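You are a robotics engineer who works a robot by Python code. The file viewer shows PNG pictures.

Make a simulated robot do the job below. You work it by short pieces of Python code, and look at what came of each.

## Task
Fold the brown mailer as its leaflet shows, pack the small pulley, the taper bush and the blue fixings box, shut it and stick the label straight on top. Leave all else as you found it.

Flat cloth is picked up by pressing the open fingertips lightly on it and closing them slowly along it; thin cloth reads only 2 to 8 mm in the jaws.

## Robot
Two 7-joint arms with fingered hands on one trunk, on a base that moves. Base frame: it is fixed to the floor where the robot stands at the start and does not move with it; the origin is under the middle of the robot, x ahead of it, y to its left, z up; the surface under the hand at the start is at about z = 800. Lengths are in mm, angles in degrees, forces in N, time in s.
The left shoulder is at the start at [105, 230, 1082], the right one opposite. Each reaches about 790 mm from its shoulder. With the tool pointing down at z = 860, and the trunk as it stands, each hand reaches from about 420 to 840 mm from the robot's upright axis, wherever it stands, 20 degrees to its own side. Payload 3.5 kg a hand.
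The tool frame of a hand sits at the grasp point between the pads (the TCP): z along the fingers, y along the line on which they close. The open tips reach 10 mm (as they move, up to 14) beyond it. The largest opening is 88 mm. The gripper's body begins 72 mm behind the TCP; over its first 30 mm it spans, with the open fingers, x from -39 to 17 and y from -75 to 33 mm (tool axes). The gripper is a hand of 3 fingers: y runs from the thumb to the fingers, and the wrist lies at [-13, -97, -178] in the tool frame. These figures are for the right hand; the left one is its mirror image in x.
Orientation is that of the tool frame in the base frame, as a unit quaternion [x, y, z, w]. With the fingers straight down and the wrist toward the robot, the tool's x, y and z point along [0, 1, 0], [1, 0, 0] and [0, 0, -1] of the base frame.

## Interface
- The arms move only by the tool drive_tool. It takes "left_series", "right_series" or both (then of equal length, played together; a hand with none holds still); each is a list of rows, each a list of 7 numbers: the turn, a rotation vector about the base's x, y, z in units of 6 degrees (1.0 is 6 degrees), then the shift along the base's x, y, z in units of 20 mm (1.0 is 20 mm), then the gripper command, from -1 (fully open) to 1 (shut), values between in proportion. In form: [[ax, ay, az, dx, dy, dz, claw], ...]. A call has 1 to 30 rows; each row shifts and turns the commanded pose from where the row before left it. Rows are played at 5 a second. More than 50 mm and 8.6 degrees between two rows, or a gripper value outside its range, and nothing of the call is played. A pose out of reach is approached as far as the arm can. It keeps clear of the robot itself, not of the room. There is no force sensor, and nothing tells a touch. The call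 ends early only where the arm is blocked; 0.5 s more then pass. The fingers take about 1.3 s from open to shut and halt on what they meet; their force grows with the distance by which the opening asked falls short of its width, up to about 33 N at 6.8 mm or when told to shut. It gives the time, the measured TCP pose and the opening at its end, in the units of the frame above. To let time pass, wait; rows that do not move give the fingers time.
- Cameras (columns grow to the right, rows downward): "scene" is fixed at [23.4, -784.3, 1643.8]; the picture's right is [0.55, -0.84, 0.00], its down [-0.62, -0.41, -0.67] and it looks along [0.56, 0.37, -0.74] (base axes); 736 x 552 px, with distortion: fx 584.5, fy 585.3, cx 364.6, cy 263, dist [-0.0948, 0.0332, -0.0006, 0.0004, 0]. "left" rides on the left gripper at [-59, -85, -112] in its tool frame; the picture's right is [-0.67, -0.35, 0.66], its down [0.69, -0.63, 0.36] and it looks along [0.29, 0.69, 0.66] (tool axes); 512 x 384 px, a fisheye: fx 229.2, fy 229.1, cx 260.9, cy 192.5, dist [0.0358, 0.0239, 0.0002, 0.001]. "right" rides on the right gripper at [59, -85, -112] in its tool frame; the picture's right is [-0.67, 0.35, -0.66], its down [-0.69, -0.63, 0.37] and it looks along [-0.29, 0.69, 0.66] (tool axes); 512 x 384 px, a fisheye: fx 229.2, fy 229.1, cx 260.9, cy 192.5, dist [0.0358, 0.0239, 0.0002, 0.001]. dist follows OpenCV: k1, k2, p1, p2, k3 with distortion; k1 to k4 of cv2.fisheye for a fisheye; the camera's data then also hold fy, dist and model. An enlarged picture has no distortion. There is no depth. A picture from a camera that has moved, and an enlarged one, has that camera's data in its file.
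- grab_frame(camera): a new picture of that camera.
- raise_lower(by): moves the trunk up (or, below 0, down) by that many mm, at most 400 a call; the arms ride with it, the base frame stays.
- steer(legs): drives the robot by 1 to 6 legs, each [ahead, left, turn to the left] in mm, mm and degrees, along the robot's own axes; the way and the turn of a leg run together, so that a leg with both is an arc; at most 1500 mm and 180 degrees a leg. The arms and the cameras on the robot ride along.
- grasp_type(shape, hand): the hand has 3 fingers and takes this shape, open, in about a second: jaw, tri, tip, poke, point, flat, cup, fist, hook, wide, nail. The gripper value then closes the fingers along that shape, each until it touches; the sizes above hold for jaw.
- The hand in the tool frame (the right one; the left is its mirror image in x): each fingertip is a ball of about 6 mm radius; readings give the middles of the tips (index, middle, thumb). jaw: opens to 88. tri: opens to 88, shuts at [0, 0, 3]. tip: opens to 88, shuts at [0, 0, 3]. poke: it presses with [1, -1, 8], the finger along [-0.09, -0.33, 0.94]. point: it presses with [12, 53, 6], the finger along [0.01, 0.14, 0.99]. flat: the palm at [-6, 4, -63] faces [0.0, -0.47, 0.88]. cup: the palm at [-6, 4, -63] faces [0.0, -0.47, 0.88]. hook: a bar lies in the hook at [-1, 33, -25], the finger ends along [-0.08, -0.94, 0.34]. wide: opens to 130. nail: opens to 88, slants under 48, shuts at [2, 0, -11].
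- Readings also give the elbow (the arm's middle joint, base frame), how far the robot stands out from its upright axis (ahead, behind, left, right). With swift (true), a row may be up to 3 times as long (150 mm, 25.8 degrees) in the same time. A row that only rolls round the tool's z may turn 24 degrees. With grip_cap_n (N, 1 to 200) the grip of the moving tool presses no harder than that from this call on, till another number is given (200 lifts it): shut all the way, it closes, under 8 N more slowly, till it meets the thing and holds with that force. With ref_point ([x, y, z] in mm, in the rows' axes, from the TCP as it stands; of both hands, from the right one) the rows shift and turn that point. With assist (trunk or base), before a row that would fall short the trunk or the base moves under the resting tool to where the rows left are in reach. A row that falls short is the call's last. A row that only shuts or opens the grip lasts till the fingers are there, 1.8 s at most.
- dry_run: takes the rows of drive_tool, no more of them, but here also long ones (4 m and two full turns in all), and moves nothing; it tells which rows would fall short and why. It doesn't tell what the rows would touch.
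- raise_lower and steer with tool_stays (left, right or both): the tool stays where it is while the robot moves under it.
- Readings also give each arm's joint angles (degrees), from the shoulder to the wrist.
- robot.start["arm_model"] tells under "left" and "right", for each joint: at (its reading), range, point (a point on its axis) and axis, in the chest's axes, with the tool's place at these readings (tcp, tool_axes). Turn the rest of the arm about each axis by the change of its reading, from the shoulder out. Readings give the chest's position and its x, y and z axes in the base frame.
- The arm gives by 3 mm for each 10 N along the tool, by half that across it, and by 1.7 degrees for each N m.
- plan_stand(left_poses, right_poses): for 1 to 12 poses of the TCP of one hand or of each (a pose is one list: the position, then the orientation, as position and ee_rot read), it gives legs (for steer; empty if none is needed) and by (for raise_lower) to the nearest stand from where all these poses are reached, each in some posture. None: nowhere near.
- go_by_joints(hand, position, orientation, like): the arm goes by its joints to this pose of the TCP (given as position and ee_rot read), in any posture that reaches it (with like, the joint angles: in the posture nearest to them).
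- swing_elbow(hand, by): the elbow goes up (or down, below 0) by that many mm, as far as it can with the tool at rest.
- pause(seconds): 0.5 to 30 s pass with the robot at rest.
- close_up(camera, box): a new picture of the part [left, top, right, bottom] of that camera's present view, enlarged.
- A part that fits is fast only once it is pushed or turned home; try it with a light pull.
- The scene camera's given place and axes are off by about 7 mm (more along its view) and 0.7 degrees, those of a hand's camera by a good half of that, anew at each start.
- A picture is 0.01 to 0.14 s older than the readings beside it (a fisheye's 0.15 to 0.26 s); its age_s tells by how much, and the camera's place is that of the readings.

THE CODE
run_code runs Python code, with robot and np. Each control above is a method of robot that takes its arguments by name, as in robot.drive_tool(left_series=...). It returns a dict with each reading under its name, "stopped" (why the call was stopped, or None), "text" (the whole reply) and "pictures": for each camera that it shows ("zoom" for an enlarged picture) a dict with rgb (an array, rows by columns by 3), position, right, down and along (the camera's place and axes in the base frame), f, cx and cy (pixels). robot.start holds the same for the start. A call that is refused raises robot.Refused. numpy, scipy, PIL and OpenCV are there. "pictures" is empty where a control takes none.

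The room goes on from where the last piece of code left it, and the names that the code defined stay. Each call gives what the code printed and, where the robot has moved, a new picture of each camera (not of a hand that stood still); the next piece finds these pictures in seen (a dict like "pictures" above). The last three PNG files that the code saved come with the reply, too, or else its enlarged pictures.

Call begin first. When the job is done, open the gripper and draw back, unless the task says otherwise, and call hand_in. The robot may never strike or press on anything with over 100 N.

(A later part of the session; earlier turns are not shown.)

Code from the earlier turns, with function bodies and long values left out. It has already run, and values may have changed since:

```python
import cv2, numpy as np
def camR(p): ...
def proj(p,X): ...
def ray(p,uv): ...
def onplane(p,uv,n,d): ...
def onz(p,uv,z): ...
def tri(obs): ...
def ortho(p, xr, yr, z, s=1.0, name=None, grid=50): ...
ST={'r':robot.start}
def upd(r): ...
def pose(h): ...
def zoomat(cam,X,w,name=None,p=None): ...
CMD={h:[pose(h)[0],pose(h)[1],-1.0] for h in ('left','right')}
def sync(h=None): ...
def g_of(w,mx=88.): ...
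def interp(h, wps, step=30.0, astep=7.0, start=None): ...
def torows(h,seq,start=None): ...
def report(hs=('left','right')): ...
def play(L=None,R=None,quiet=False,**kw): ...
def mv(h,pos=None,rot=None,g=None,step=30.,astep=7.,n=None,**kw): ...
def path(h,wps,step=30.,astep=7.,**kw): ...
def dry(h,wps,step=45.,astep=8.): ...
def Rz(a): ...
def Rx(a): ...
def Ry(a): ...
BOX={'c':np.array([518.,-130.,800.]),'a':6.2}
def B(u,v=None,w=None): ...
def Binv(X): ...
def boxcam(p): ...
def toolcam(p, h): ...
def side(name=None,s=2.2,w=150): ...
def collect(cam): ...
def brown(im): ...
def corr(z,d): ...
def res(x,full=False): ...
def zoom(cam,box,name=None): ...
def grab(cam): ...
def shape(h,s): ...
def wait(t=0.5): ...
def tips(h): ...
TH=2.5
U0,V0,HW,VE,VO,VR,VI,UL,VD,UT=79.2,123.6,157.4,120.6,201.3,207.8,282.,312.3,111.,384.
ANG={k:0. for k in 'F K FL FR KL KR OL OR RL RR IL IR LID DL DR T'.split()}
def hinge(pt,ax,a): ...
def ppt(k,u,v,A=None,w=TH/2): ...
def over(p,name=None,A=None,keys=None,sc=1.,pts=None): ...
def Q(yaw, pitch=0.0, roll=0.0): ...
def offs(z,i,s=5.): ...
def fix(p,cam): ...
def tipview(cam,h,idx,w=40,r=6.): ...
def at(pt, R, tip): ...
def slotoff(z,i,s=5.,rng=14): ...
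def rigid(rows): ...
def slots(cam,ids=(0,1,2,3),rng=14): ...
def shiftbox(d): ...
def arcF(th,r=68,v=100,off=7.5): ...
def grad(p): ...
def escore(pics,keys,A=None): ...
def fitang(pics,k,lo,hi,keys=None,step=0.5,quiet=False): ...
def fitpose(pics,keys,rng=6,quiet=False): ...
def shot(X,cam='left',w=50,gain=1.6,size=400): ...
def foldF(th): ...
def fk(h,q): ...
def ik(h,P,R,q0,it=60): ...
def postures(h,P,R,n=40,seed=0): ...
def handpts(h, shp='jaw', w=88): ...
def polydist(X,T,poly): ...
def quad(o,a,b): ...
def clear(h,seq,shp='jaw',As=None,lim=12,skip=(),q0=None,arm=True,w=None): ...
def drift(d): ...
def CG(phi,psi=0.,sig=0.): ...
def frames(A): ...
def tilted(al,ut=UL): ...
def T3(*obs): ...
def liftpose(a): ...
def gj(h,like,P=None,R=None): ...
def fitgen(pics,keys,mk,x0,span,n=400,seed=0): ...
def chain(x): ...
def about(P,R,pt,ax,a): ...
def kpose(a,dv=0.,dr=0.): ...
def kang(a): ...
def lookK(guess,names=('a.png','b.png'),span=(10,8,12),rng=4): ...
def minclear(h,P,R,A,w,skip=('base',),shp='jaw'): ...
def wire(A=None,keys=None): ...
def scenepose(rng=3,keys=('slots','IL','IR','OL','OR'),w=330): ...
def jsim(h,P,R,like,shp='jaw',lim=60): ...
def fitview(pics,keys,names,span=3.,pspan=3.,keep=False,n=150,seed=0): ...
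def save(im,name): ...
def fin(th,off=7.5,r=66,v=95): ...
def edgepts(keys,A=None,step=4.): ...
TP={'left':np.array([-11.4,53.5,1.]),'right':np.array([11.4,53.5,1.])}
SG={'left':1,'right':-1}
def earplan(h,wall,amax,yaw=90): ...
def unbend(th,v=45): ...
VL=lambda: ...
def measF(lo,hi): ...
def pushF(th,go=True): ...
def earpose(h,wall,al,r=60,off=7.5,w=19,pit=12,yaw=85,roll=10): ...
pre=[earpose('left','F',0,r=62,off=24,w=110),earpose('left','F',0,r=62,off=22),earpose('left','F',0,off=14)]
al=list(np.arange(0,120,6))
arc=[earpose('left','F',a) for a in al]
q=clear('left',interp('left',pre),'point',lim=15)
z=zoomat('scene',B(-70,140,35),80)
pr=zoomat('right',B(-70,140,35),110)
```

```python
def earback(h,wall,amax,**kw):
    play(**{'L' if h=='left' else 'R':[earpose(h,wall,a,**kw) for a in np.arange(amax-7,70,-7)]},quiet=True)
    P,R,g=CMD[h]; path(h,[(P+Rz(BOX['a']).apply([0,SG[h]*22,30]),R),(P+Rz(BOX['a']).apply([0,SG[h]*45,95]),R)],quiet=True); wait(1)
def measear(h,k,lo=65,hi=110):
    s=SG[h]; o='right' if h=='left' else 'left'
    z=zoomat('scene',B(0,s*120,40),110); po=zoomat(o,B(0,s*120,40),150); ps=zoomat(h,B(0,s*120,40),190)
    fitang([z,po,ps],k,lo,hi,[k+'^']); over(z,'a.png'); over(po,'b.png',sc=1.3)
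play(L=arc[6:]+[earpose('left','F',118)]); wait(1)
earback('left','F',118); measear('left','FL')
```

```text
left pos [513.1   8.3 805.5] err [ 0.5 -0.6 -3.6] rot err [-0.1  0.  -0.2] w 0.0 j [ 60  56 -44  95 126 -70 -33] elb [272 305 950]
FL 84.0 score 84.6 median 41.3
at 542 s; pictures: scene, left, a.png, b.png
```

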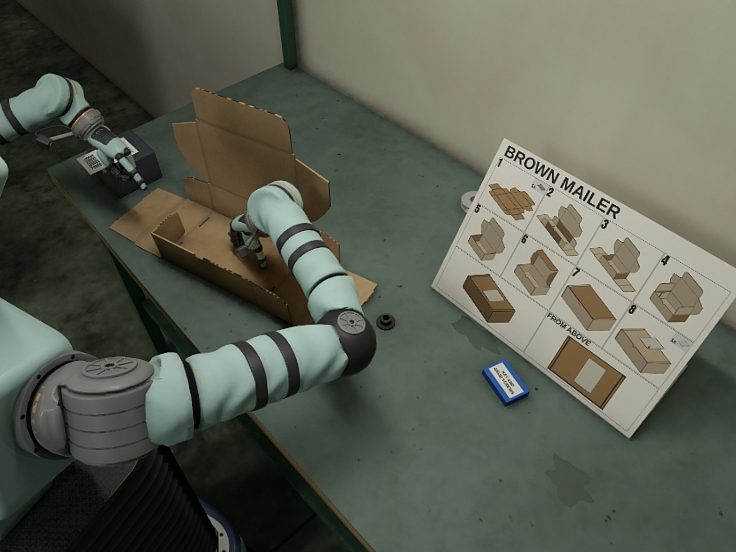

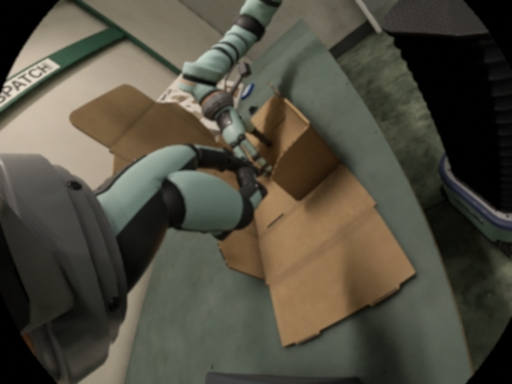

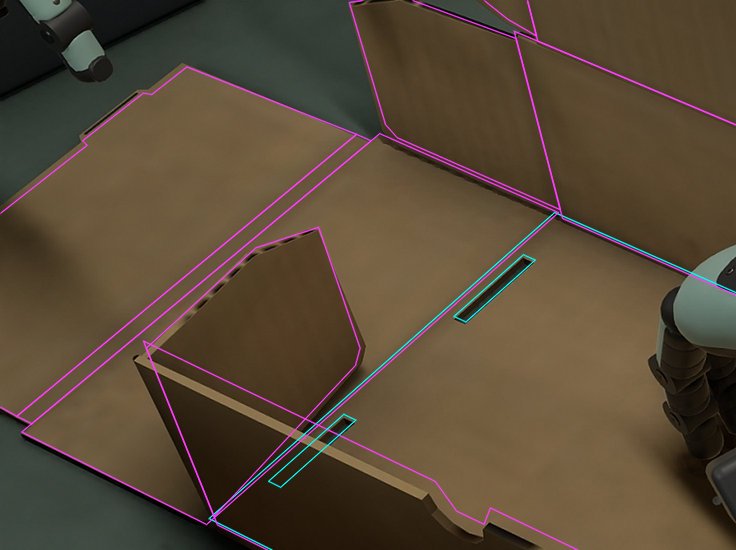

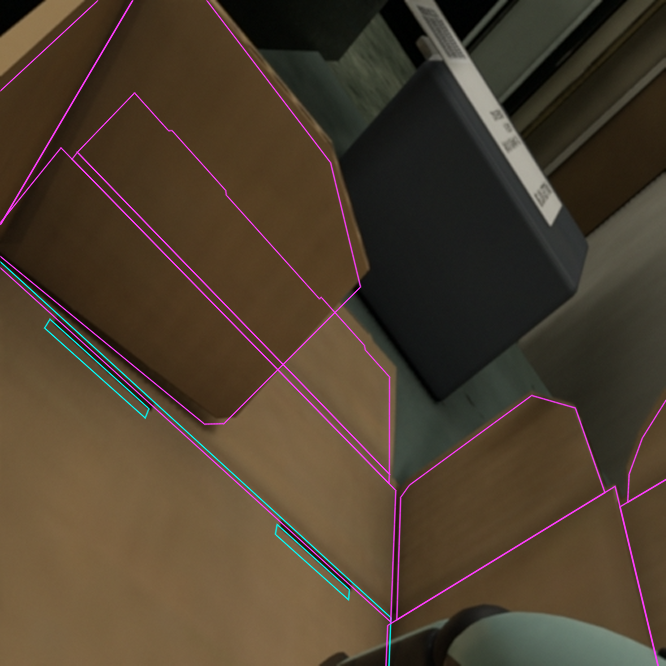

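```python
P,R,g=CMD['left']
path('left',[earpose('left','F',76,off=20,w=40),earpose('left','F',80)],step=25,quiet=True)
play(L=[earpose('left','F',a) for a in (88,96,104,112,119,124)],quiet=True); wait(1)
earback('left','F',124)
z=zoomat('scene',B(0,110,40),130); po=zoomat('right',B(-40,120,40),190)
A,ims=fitview([z,po],['slots','OL','IL','F^','FL^','KL^'],['F','FL','K'],span=4,pspan=1.5,keep=True); save(ims[0],'a.png')
pre=[earpose('left','K',0,r=66,off=22,w=105),earpose('left','K',0,r=62,off=20),earpose('left','K',0,off=14)]
al=list(np.arange(0,124,6))+[124]; arc=[earpose('left','K',a) for a in al]
q=clear('left',interp('left',pre),'point',lim=15); clear('left',arc,'point',As=[{**ANG,'KL':a} for a in al],lim=15,q0=q); print(dry('left',pre+arc[::3]).split('\nleft fingertips')[0])
```

```text
view fit: shift [-0.3  0.4  0.1] turn -0.05 {'F': 87.1, 'FL': 81.9, 'K': 89.1} score 388
left 9 rows; ik err 9.6 q [  88   32  -59   11  163 -112  -55] | indextip/KL 6.6@8, index/KL 8.4@8, flange/disptop 9.8@8, flange/dispside 11.1@8, thumbtip/KL 11.4@8, indextip/table 12.4@8
left 22 rows; ik err 0.5 q [ 81  57 -72  80 146 -58 -51] | indextip/KL -0.8@15, index/KL 1.2@21, thumbtip/KL 8.6@0, flange/disptop 8.9@0, flange/dispside 10.2@0, indextip/OL 11.0@15, indextip/base 11.0@21, indextip/table 12.4@21, thumbtip/FL 14.3@18
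every row is in reach
at 551 s; pictures: scene, left, a.png
```

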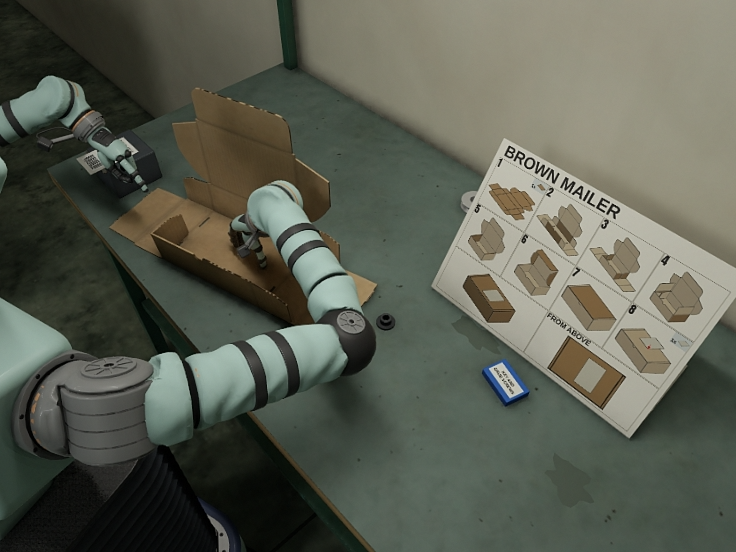

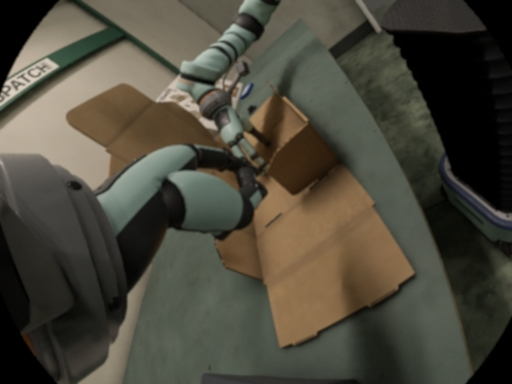

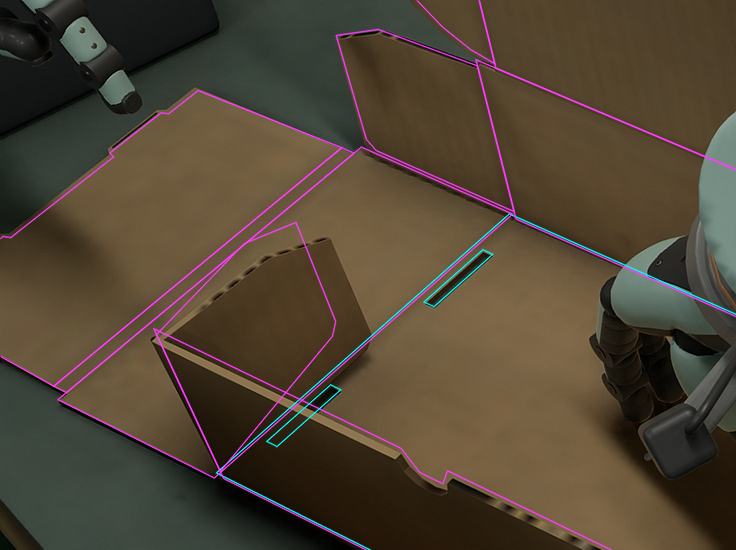

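```python
ANG['FL']=91; ANG['F']=86.5
kw=dict(yaw=80,pit=4,roll=10)
pre=[earpose('left','K',0,r=68,off=22,w=100,**kw),earpose('left','K',0,r=62,off=20,**kw),earpose('left','K',0,off=14,**kw)]
al=list(np.arange(0,124,6))+[124]; arc=[earpose('left','K',a,**{**kw,'pit':4+8*min(1,a/60)}) for a in al]
q=clear('left',interp('left',pre),'point',lim=15); clear('left',arc,'point',As=[{**ANG,'KL':a} for a in al],lim=15,q0=q); print(dry('left',pre+arc[::3]).split('\nleft fingertips')[0])
path('left',pre,step=20,quiet=True); play(L=arc[:6]); wait(0.5)
z=zoomat('scene',B(70,140,55),90)
fitang([z],'K',80,105,['K^','LID','DL']); fitang([z,grab('right')],'KL',0,40,['KL^']); over(z,'a.png');
```

```text
left 8 rows; ik err 0.2 q [  82   41  -50   37  144 -102  -40] | indextip/KL 6.7@7, thumbtip/KL 7.7@7, index/KL 8.4@7, indextip/table 12.2@6, indextip/OL 14.9@7
left 22 rows; ik err 0.5 q [ 66  52 -47  85 125 -68 -33] | indextip/KL -0.8@14, index/KL 1.4@21, thumbtip/KL 5.2@0, indextip/OL 10.8@1, indextip/base 11.0@21, indextip/table 12.2@0, thumbtip/FL 14.6@20
every row is in reach
left pos [581.6  90.6 808.3] err [-1.7  0.6 -3.4] rot err [ 0.2 -0.1 -0.1] w 80.5 j [ 66  50 -39  67 134 -91 -35] elb [299 276 966]
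K 89.5 score 19.9 median 1.5
KL 34.0 score 100.5 median 31.0
at 558 s; pictures: scene, left, a.png
```

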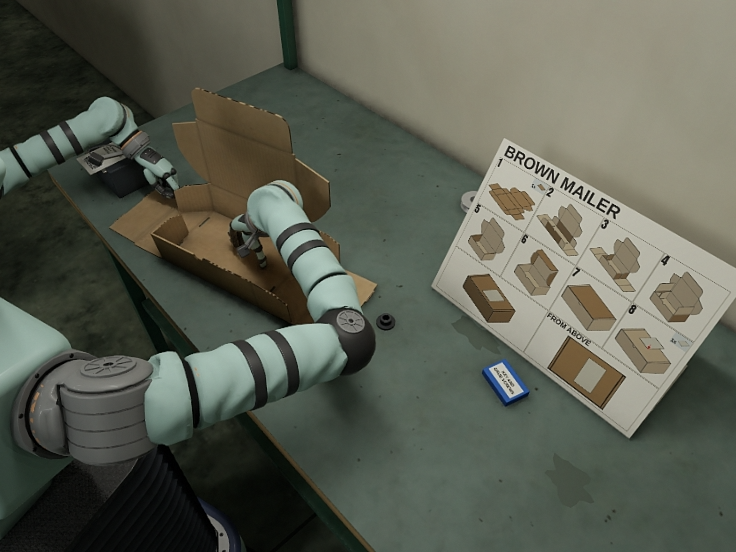

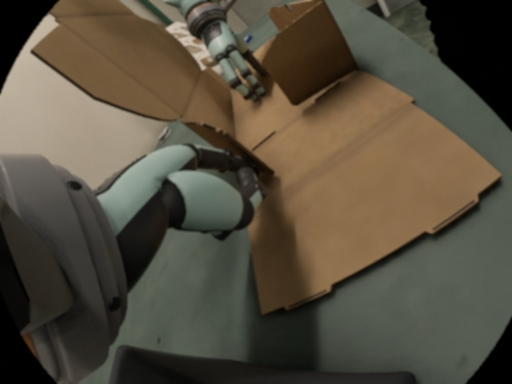

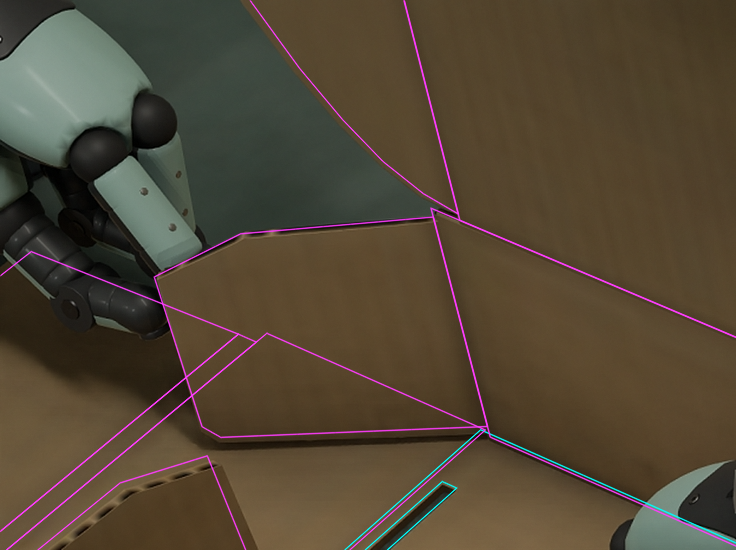

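```python
kw=dict(yaw=80,pit=12,roll=10)
play(L=arc[6:-2]+[earpose('left','K',a,**kw) for a in (119,122)]); wait(1)
earback('left','K',122,**kw)
z=zoomat('scene',B(20,110,50),130); po=zoomat('right',B(10,120,40),190)
fitang([zoomat('scene',B(80,0,180),260)],'K',78,95,['LID','DL','DR','T']); fitang([z,po],'KL',75,105,['KL^']); fitang([z,po],'FL',75,105,['FL^']); over(z,'a.png'); over(po,'b.png',sc=1.3);
```

```text
left pos [555.1   7.5 808.8] err [ 0.1  0.2 -0.3] rot err [-0.2 -0.1 -0.1] w 0.2 j [ 60  48 -38  86 120 -75 -29] elb [287 281 938]
K 88.0 score 173.3 median 28.9
KL 85.5 score 63.8 median 22.6
FL 94.5 score 58.3 median 36.3
at 566 s; pictures: scene, left, a.png, b.png
```

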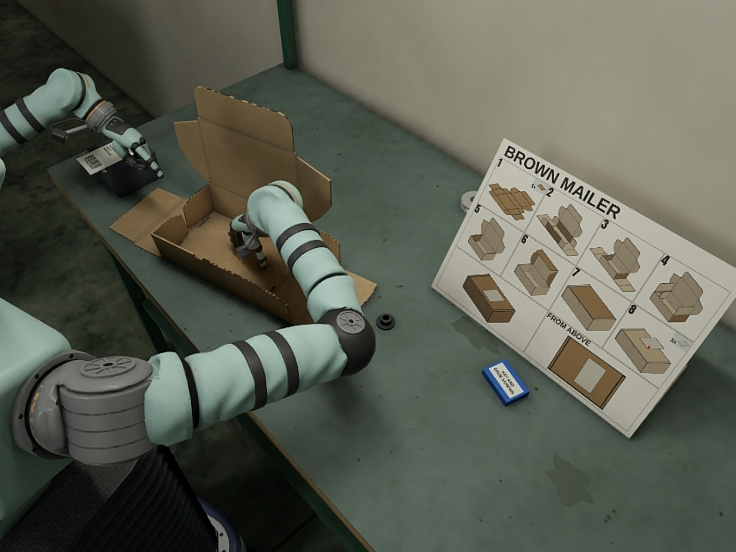

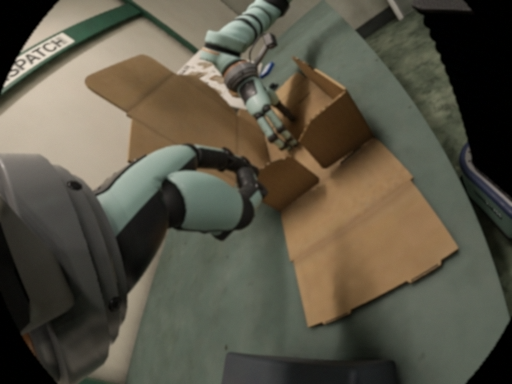

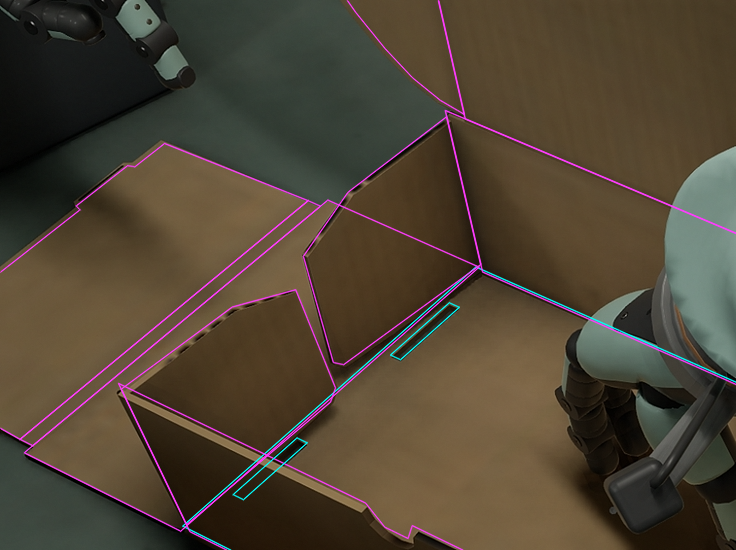

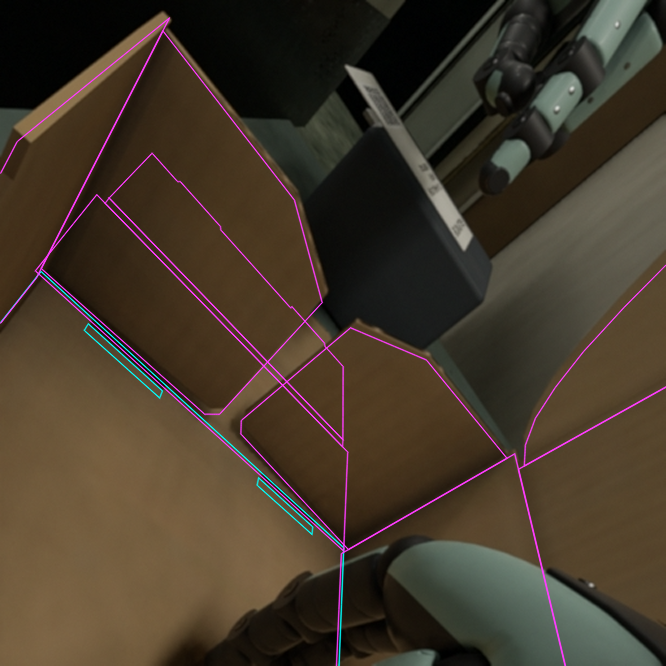

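```python
path('left',[earpose('left','K',76,off=20,w=40,**kw),earpose('left','K',80,**kw)],step=25,quiet=True)
play(L=[earpose('left','K',a,**kw) for a in (88,96,104,112,119,125.5)],quiet=True); wait(1)
earback('left','K',125.5,**kw); ANG['KL']=89; ANG['FL']=92.5
P,R,g=CMD['right']; wps=[(P+[0,0,40],R),(B(10,-60,100),R),(B(-35,-250,120),Q(85))]
seq=interp('right',wps,step=25); clear('right',seq[2:],lim=20); play(R=seq)
shape('right','point'); shape('left','jaw'); mv('left',g=g_of(68),n=1,quiet=True)
wps=[(B(0,170,125),Q(-75)),(B(5,40,115),Q(-72)),(B(5,40,35),Q(-72))]
seq=interp('left',wps,step=25); clear('left',seq,lim=20); play(L=seq); wait(0.5); print(ST['r']['right_fingertips'])
mv('left',B(5,40,6.5),step=10); wait(0.5)
z=zoomat('right',B(-20,-140,30),190); A,ims=fitview([z],['slots','OR','IR','F^','FR^','KR^','FL^','KL^'],['F','K'],span=3,pspan=2); save(ims[0],'a.png')
```

```text
right 11 rows; ik err 0.0 q [ 62  84 -38 101 146 -86 -28] | 
right pos [ 506.4 -391.2  915.9] err [-1.5  0.7 -4.5] rot err [-0.3  0.4  0.1] w 66.0 j [ 62  85 -38 104 145 -86 -26] elb [ 272 -640 1064]
left 14 rows; ik err 0.5 q [ 76  40 -53  93 101 -75   8] | 
left pos [535.6 -99.4 834.2] err [-1.8  1.3 -1.2] rot err [ 0.4 -0.1  0.1] w 67.8 j [ 77  42 -54  95 101 -74   9] elb [345 227 979]
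[[11.1, 52.0, -1.1], [-8.2, -6.2, -48.1], [15.9, 25.4, -22.8]]
left pos [ 535.5 -101.2  811.6] err [-1.9 -0.5  4.7] rot err [ 0.1 -0.3  0.1] w 66.9 j [ 75  41 -54  94  98 -72   7] elb [338 221 962]
view fit: shift [1.5 1.5 0.1] turn -0.2 {'F': 81.9, 'K': 88.1} score 253
at 589 s; pictures: scene, right, left, a.png
```

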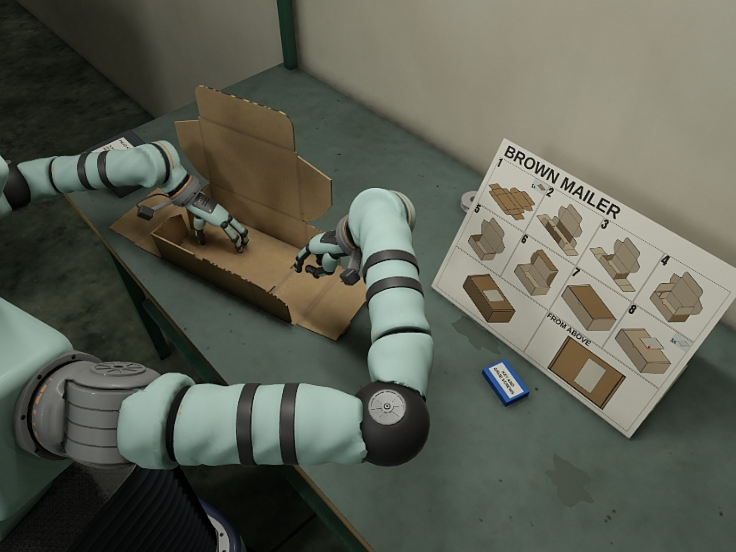

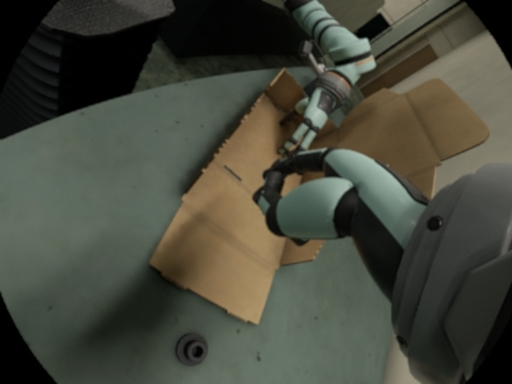

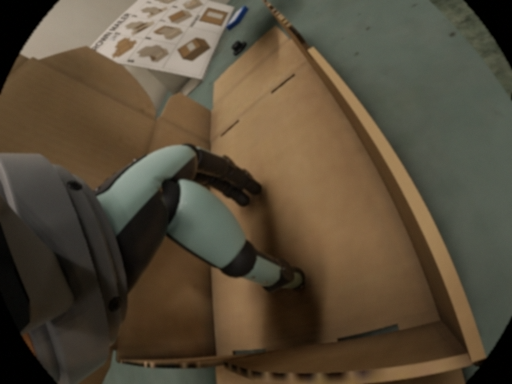

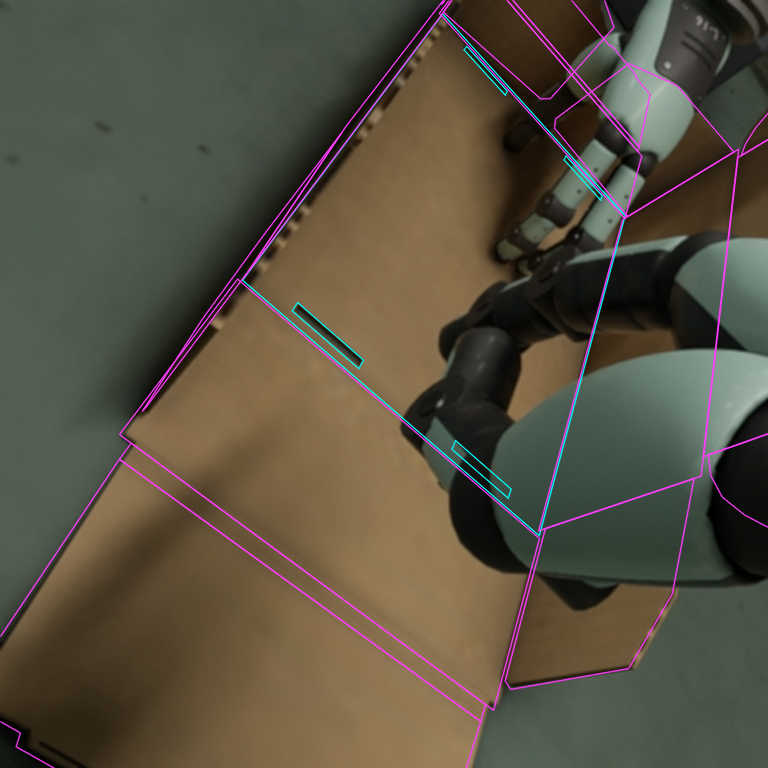

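```python
ANG['F']=85.5; ANG['K']=88; BOX['c']=B(0.7,0.7,0); TP['right']=np.array([11.2,52,0.])
def earseq(h,wall,amax,**kw):
    pre=[earpose(h,wall,0,r=66,off=24,**{**kw,'w':100}),earpose(h,wall,0,r=62,off=22,**kw),earpose(h,wall,0,off=14,**kw)]
    al=list(np.arange(0,amax-3,6))+[amax]; p0=kw.get('pit',12)
    return pre,al,[earpose(h,wall,a,**{**kw,'pit':p0+(12-p0)*min(1,a/60)}) for a in al]
pre,al,arc=earseq('right','F',122,w=21)
q=clear('right',interp('right',pre),'point',lim=15); clear('right',arc,'point',As=[{**ANG,'FR':a} for a in al],lim=15,q0=q); print(dry('right',pre+arc[::3]).split('\nright fingertips')[0])
path('right',pre,step=20,quiet=True); play(R=arc[:6]); wait(0.5)
pl=zoomat('left',B(-60,-140,35),110); fitang([pl],'F',80,105,['F^']); fitang([pl],'FR',0,45,['FR^']); over(pl,'a.png',sc=1.3);
```

```text
right 7 rows; ik err 0.3 q [ 29  88 -29 117 136 -48 -59] | index/FR 4.3@6, indextip/FR 4.7@6, indextip/table 13.9@5
right 21 rows; ik err 0.3 q [ 57  67 -45  99 131 -64 -38] | index/FR -2.1@0, indextip/FR -2.0@3, indextip/OR 12.5@1, indextip/base 12.5@16, thumbtip/FR 13.1@0, indextip/table 13.9@0
every row is in reach
right pos [ 492.9 -368.5  806. ] err [-0.9  1.4 -5.5] rot err [-0.6  0.3  0.3] w 0.0 j [ 41  80 -36 106 137 -60 -52] elb [ 245 -653 1008]
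F 88.0 score 28.8 median 1.4
FR 28.5 score 32.9 median 8.4
at 593 s; pictures: scene, right, a.png
```

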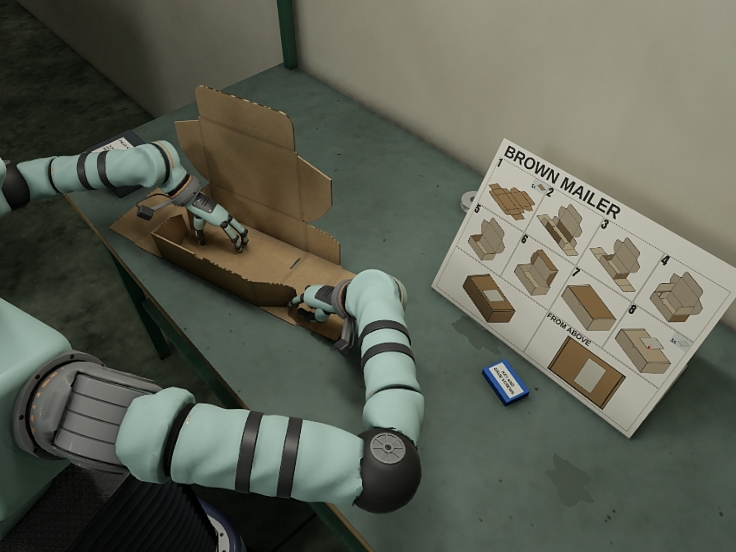

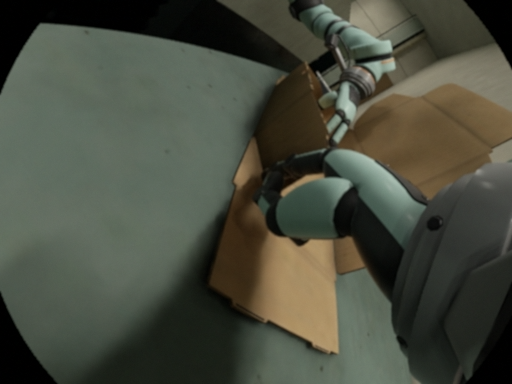

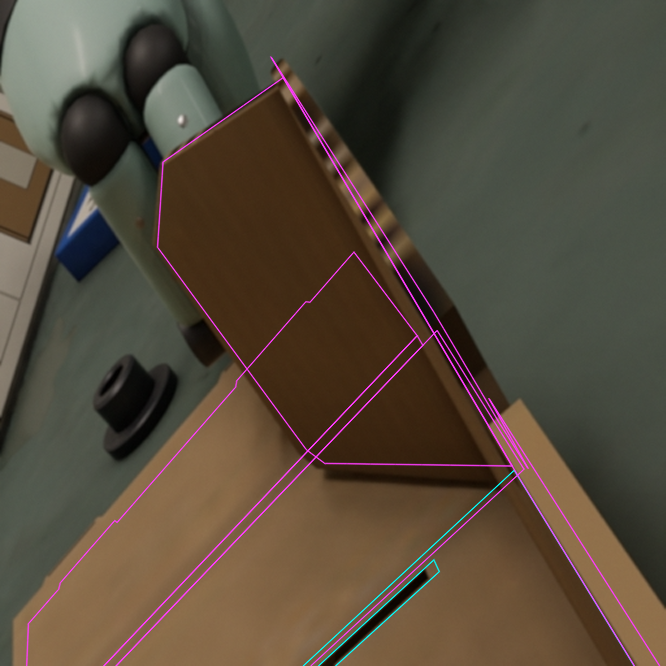

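```python
play(R=arc[6:]+[earpose('right','F',123,w=21)]); wait(1)
earback('right','F',123,w=21)
pl=zoomat('left',B(-20,-120,35),130); z=zoomat('scene',B(0,-120,40),130); fitang([pl,z],'F',80,95,['F^']); fitang([pl,z],'FR',75,105,['FR^']); over(pl,'a.png',sc=1.3)
kw=dict(yaw=80,pit=4,w=21)
pre,al,arc=earseq('right','K',125,**kw)
q=clear('right',interp('right',pre),'point',lim=25); clear('right',arc,'point',As=[{**ANG,'KR':a} for a in al],lim=25,q0=q); print(dry('right',pre+arc[::3]).split('\nright fingertips')[0])
```

```text
right pos [ 520.  -287.   804.8] err [-1.7 -0.5 -5.8] rot err [-0.6  0.1  0. ] w 0.0 j [ 57  67 -46 100 130 -63 -37] elb [ 310 -604  982]
F 85.0 score 27.7 median 9.2
FR 84.0 score 51.9 median 33.1
right 9 rows; ik err 0.3 q [ 77  52 -51  47 148 -99 -40] | indextip/KR 6.2@8, thumbtip/KR 7.2@8, index/KR 7.7@8, indextip/table 13.7@7, index/DR 14.0@3, indextip/OR 16.2@8, indextip/DR 17.0@3, index/table 24.5@8
right 22 rows; ik err 0.5 q [ 61  63 -47  90 130 -64 -36] | indextip/KR -0.9@14, index/KR 1.0@6, thumbtip/KR 5.0@0, indextip/OR 12.4@3, indextip/base 12.5@16, thumbtip/FR 12.9@19, indextip/table 13.7@0, indextip/FR 18.7@15, index/FR 19.1@16, thumb/FR 19.3@21, indextip/RR 21.7@2, index/OR 23.2@3, index/base 23.2@16, middle/KR 24.4@0, index/table 24.5@0, thumb/RR 24.5@11, thumb/IR 24.5@10, thumb/OR 24.5@21
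every row is in reach
at 603 s; pictures: scene, right, a.png
```

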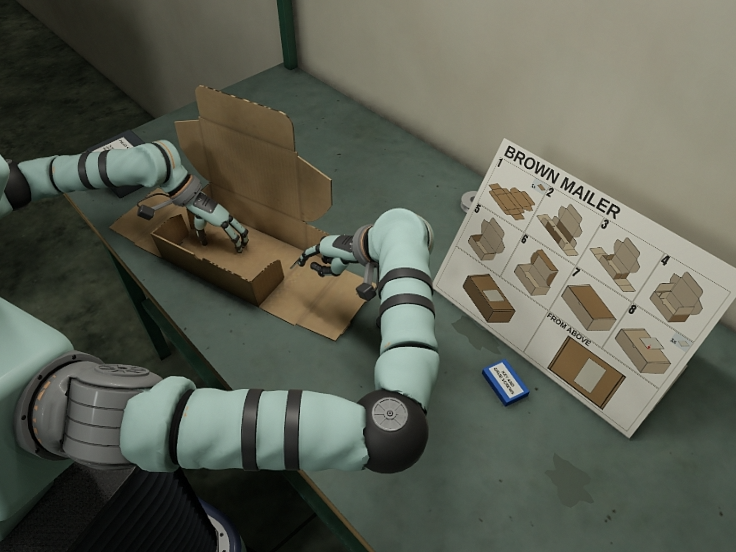

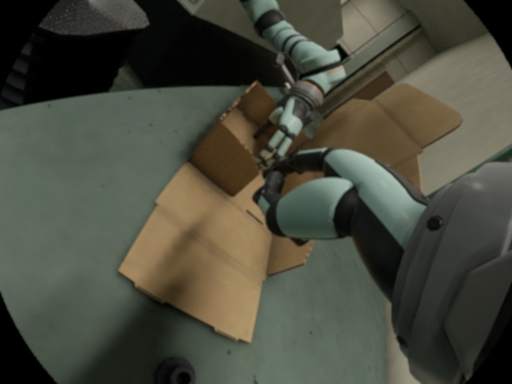

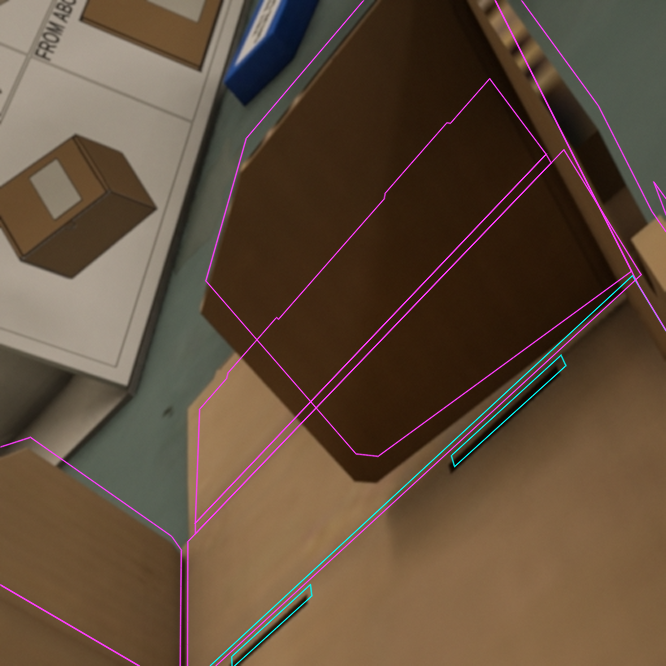

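```python
ANG['FR']=89
path('right',pre,step=20,quiet=True); play(R=arc[:6]); wait(0.5)
z=zoomat('scene',B(70,-140,60),110); fitang([zoomat('scene',B(80,0,180),260)],'K',78,100,['LID','DL','DR','T']); fitang([z,grab('left')],'KR',0,45,['KR^']); over(z,'c.png')
if ANG['KR']>20 and ANG['K']<93:
    play(R=arc[6:]); wait(1); earback('right','K',125,yaw=80,pit=12,w=21)
    z=zoomat('scene',B(0,-90,40),150); pl=zoomat('left',B(0,-120,35),160)
    ANG['KR']=88
    A,ims=fitview([z],['slots','OR','IR','F^','FR^','KR^'],['F','K','FR','KR'],span=4,pspan=2,n=300); save(ims[0],'a.png'); over(pl,'b.png',A=A,sc=1.3)
```

```text
right pos [ 598.8 -364.9  807.5] err [-1.7  1.8 -5.7] rot err [-0.5  0.1  0.1] w 80.6 j [ 61  60 -39  72 138 -88 -37] elb [ 336 -575  973]
K 88.0 score 187.0 median 22.0
KR 30.5 score 65.7 median 24.8
right pos [ 565.9 -279.8  804.9] err [-1.8  3.6 -5.7] rot err [-0.5  0.4  0.2] w 0.0 j [ 57  58 -38  91 124 -71 -31] elb [ 323 -574  952]
view fit: shift [-0.7 -1.2 -0.2] turn 0.37 {'F': 85.0, 'K': 86.3, 'FR': 85.2, 'KR': 86.2} score 181
at 617 s; pictures: scene, right, c.png, a.png, b.png
```

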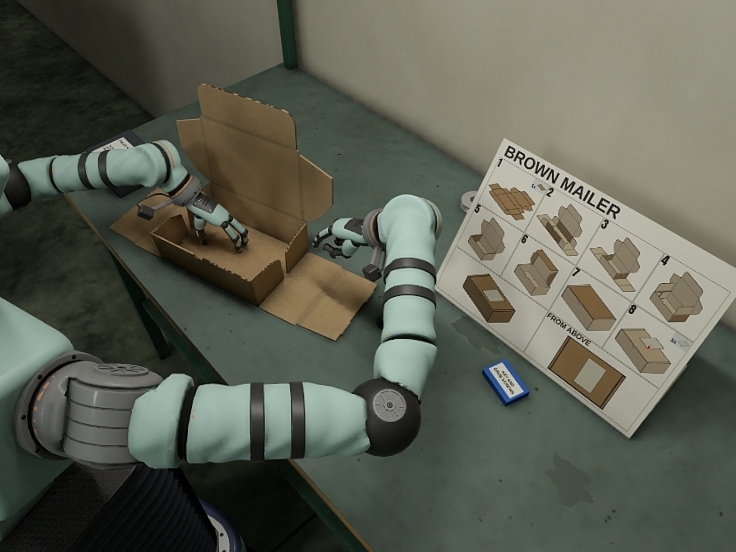

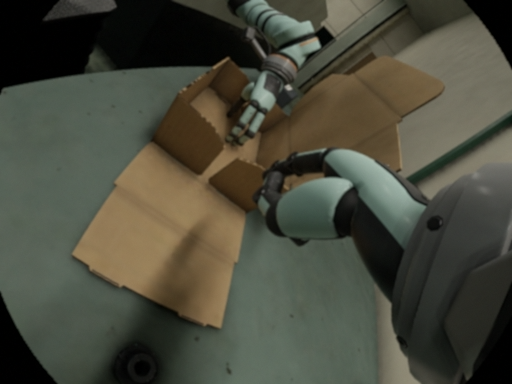

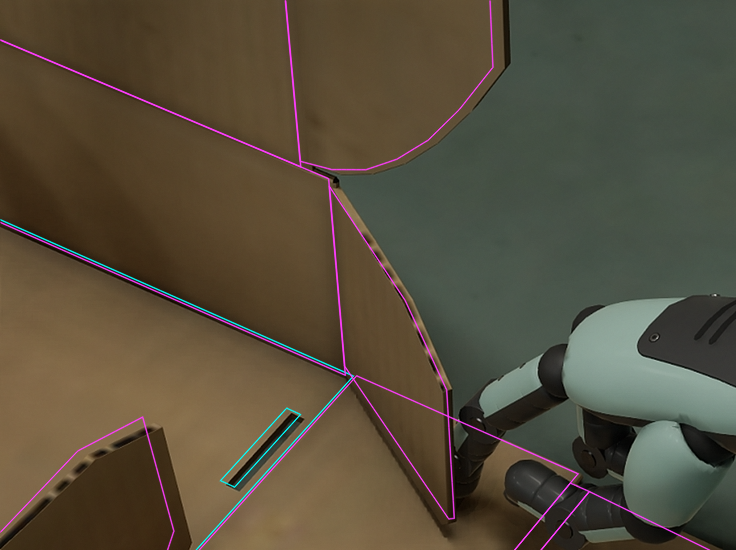

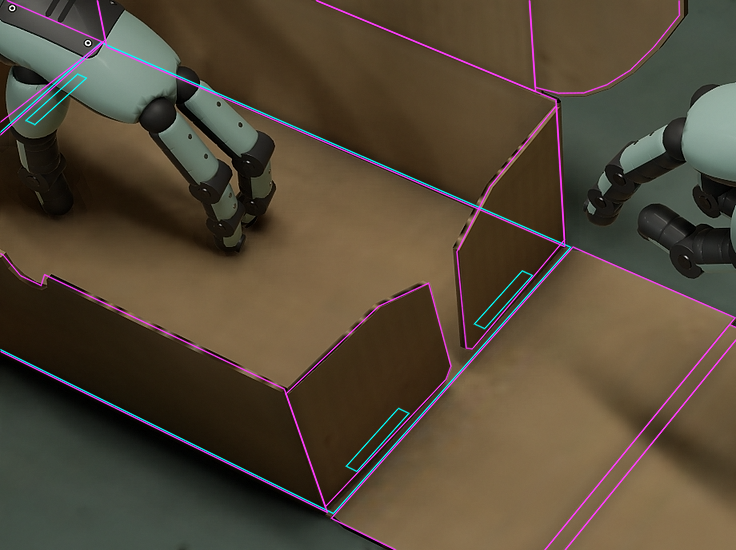

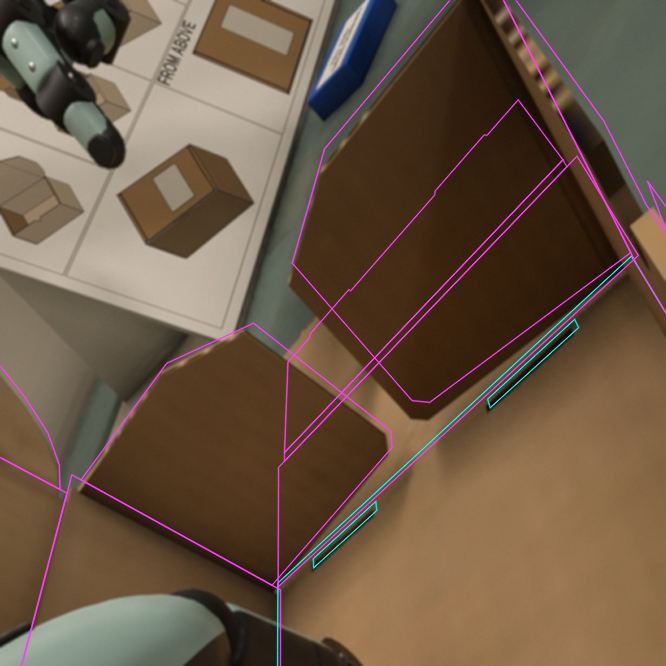

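```python
ANG.update(F=85.5,K=86.5,FR=87,KR=88); shiftbox([-0.3,-0.6,0.2])
P,R,g=CMD['right']; mv('right',P+[-20,-20,20],quiet=True)
shape('right','nail'); mv('right',g=g_of(48),n=1,quiet=True); wait(0.5); print(ST['r']['right_fingertips'])
TN=np.array([0,-30,-11.2]); RN=Q(88,14)
wps=[(at([-20,-298,70],RN,TN),RN),(at([-20,-298,25],RN,TN),RN)]
seq=interp('right',wps,step=20); clear('right',seq,'nail',lim=25); print(dry('right',wps+[(at([-20,-280,5],RN,TN),RN),(at([-20,-230,100],RN,TN),RN)]))
play(R=seq); wait(0.5); print(Binv(tips('right')))
z=zoomat('right',B(-10,-290,0),150); ortho(boxcam(z),(-90,90),(-370,-220),TH,4,'a.png',20);
```

```text
[[-0.2, 29.3, -9.4], [-8.1, -3.1, -39.3], [-0.5, -29.2, -10.1]]
right 7 rows; ik err 0.4 q [ 44  72 -28  88 149 -86 -50] | thumbtip/table 17.2@6, thumb/table 20.1@6, thumbtip/IR 20.3@6
every row is in reach
right fingertips at the last pose, as now bent (base frame): [[522.0, -311.0, 909.0], [530.0, -350.0, 930.0], [522.0, -370.0, 896.0]]
right pos [ 523.7 -405.3  817.2] err [-2.2  2.2 -4.6] rot err [-0.6  0.3  0.3] w 48.4 j [ 43  72 -27  89 148 -86 -49] elb [ 262 -634  976]
[[ -20.2  -237.72   32.9 ]
 [ -13.32 -276.36   54.49]
 [ -21.63 -294.79   20.09]]
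at 623 s; pictures: scene, right, a.png
```

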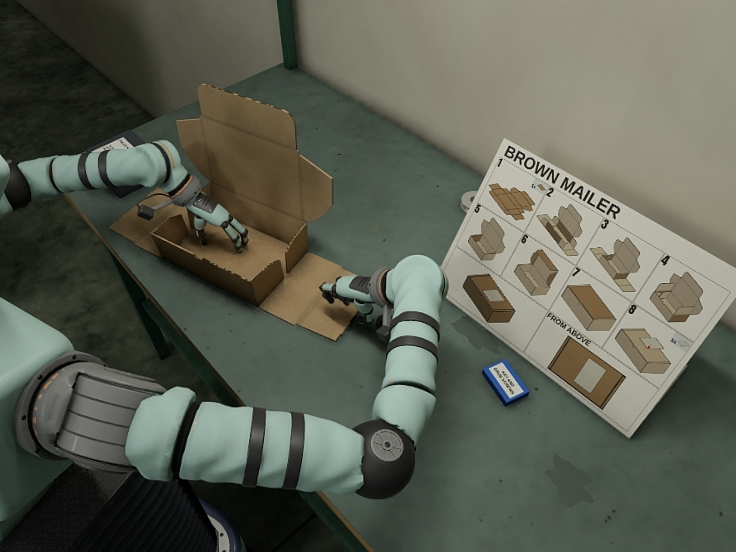

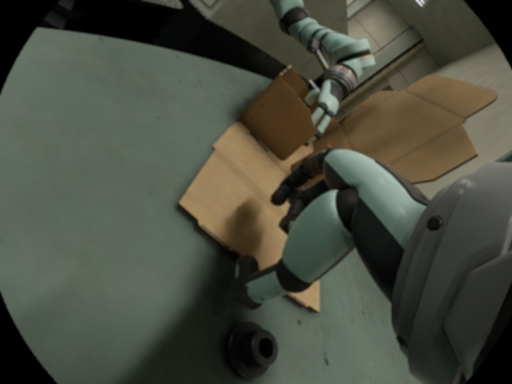

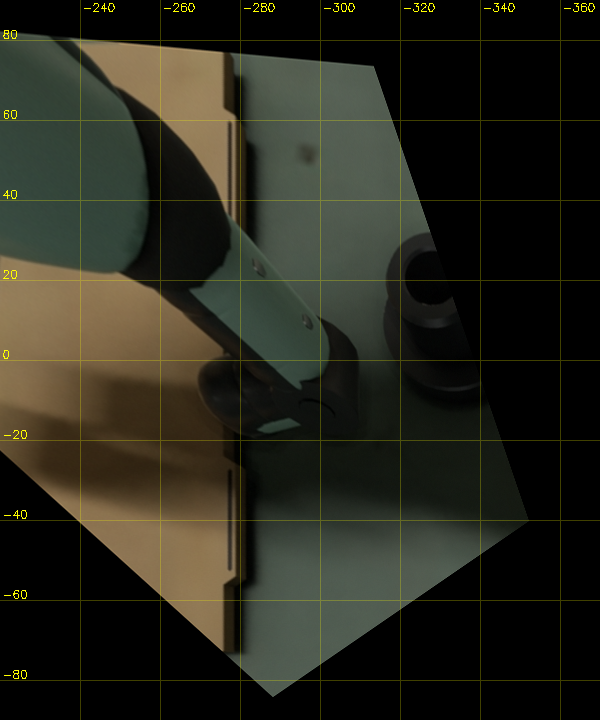

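```python
def thumb(h='right'): return np.round(Binv(tips(h))[2],1)
ims=[]
for pt in ([-15,-297,14],[-15,-297,10],[-15,-296,8.5],[-15,-290,8.5],[-15,-285,8.5]):
    mv('right',at(pt,RN,TN),step=4,quiet=True); wait(0.5); print(pt,thumb(),ST['r']['right_fingertips'][2])
    if pt[1]>-297: ims.append(np.vstack([shot(B(-15,-284,4),'right',60,1.8),shot(B(-15,-284,4),'left',30,1.8)]))
save(np.hstack(ims),'a.png')
```

```text
[-15, -297, 14] [ -15.1 -293.8    7.6] [-0.5, -29.2, -10.1]
[-15, -297, 10] [ -14.9 -294.1    6.2] [-0.5, -29.2, -10.1]
[-15, -296, 8.5] [ -15.8 -296.3    7. ] [-1.2, -30.8, -11.5]
[-15, -290, 8.5] [ -14.9 -290.     6.1] [-0.7, -30.2, -10.6]
[-15, -285, 8.5] [ -18.6 -283.3    6.1] [0.3, -29.9, -10.9]
at 629 s; pictures: scene, right, a.png
```

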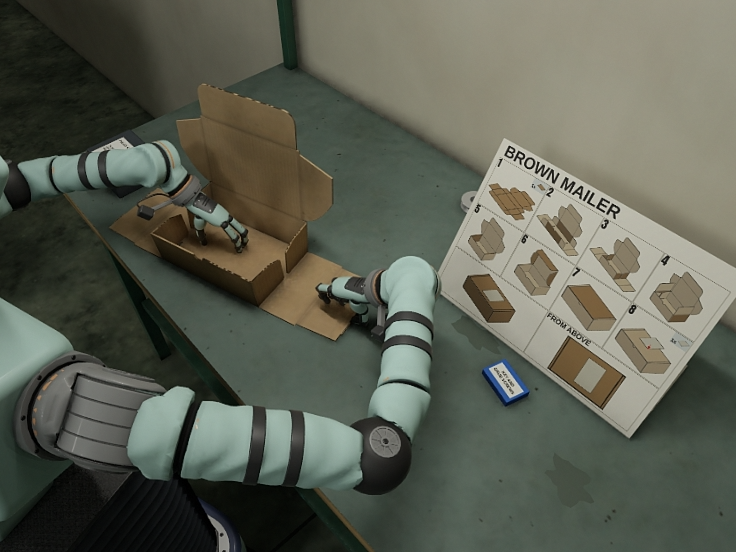

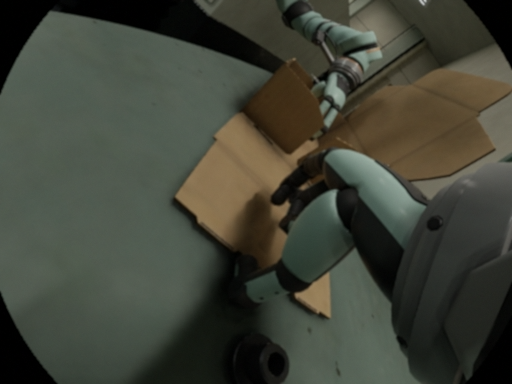

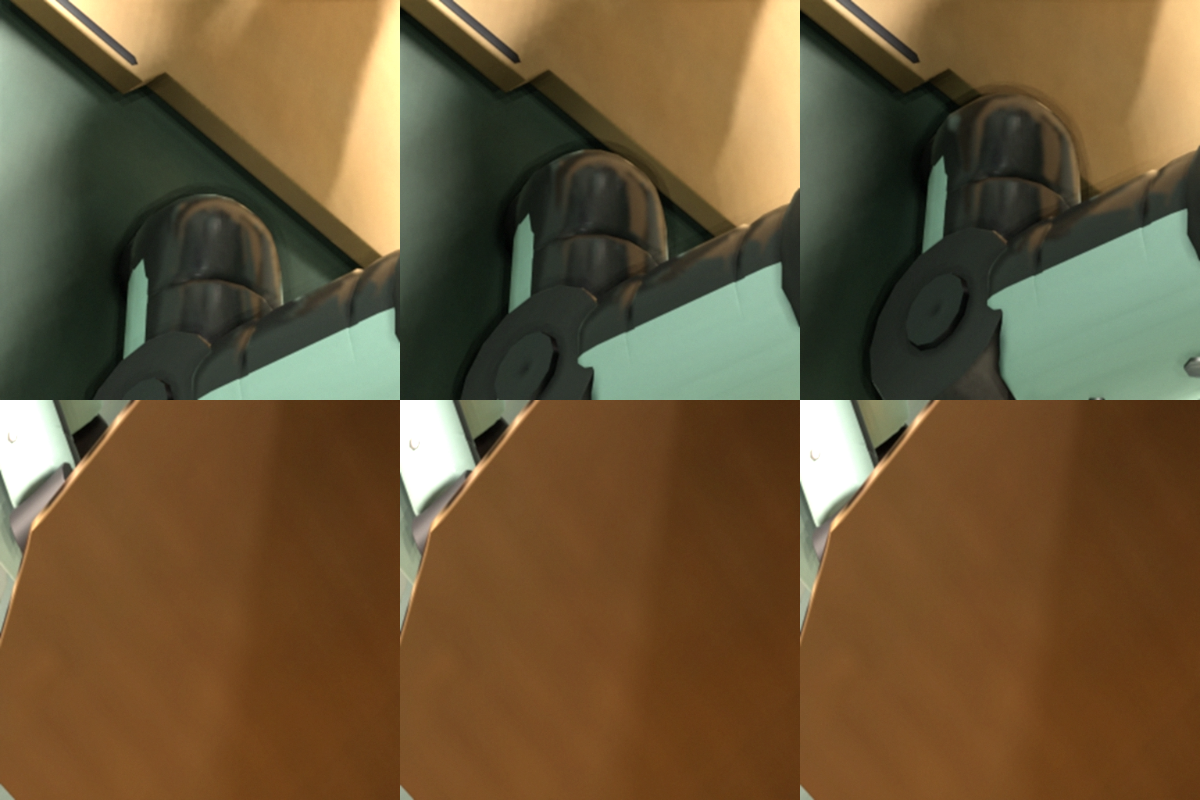

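```python
ims=[]
for pt in ([-15,-281.5,8.5],[-15,-280,17],[-15,-277.5,30]):
    mv('right',at(pt,RN,TN),step=2,quiet=True); wait(0.5); print(pt,thumb(),ST['r']['right_fingertips'][2])
    ims.append(np.vstack([shot(B(*thumb()),'right',70,1.8),shot(B(-45,-260,10),'scene',80,1.4)]))
save(np.hstack(ims),'a.png')
```

```text
[-15, -281.5, 8.5] [ -16.3 -283.8    6.6] [0.1, -30.7, -11.5]
[-15, -280, 17] [ -16.6 -280.1   11.2] [0.0, -31.3, -11.5]
[-15, -277.5, 30] [ -16.2 -277.    25.1] [0.4, -30.5, -10.7]
at 635 s; pictures: scene, right, a.png
```

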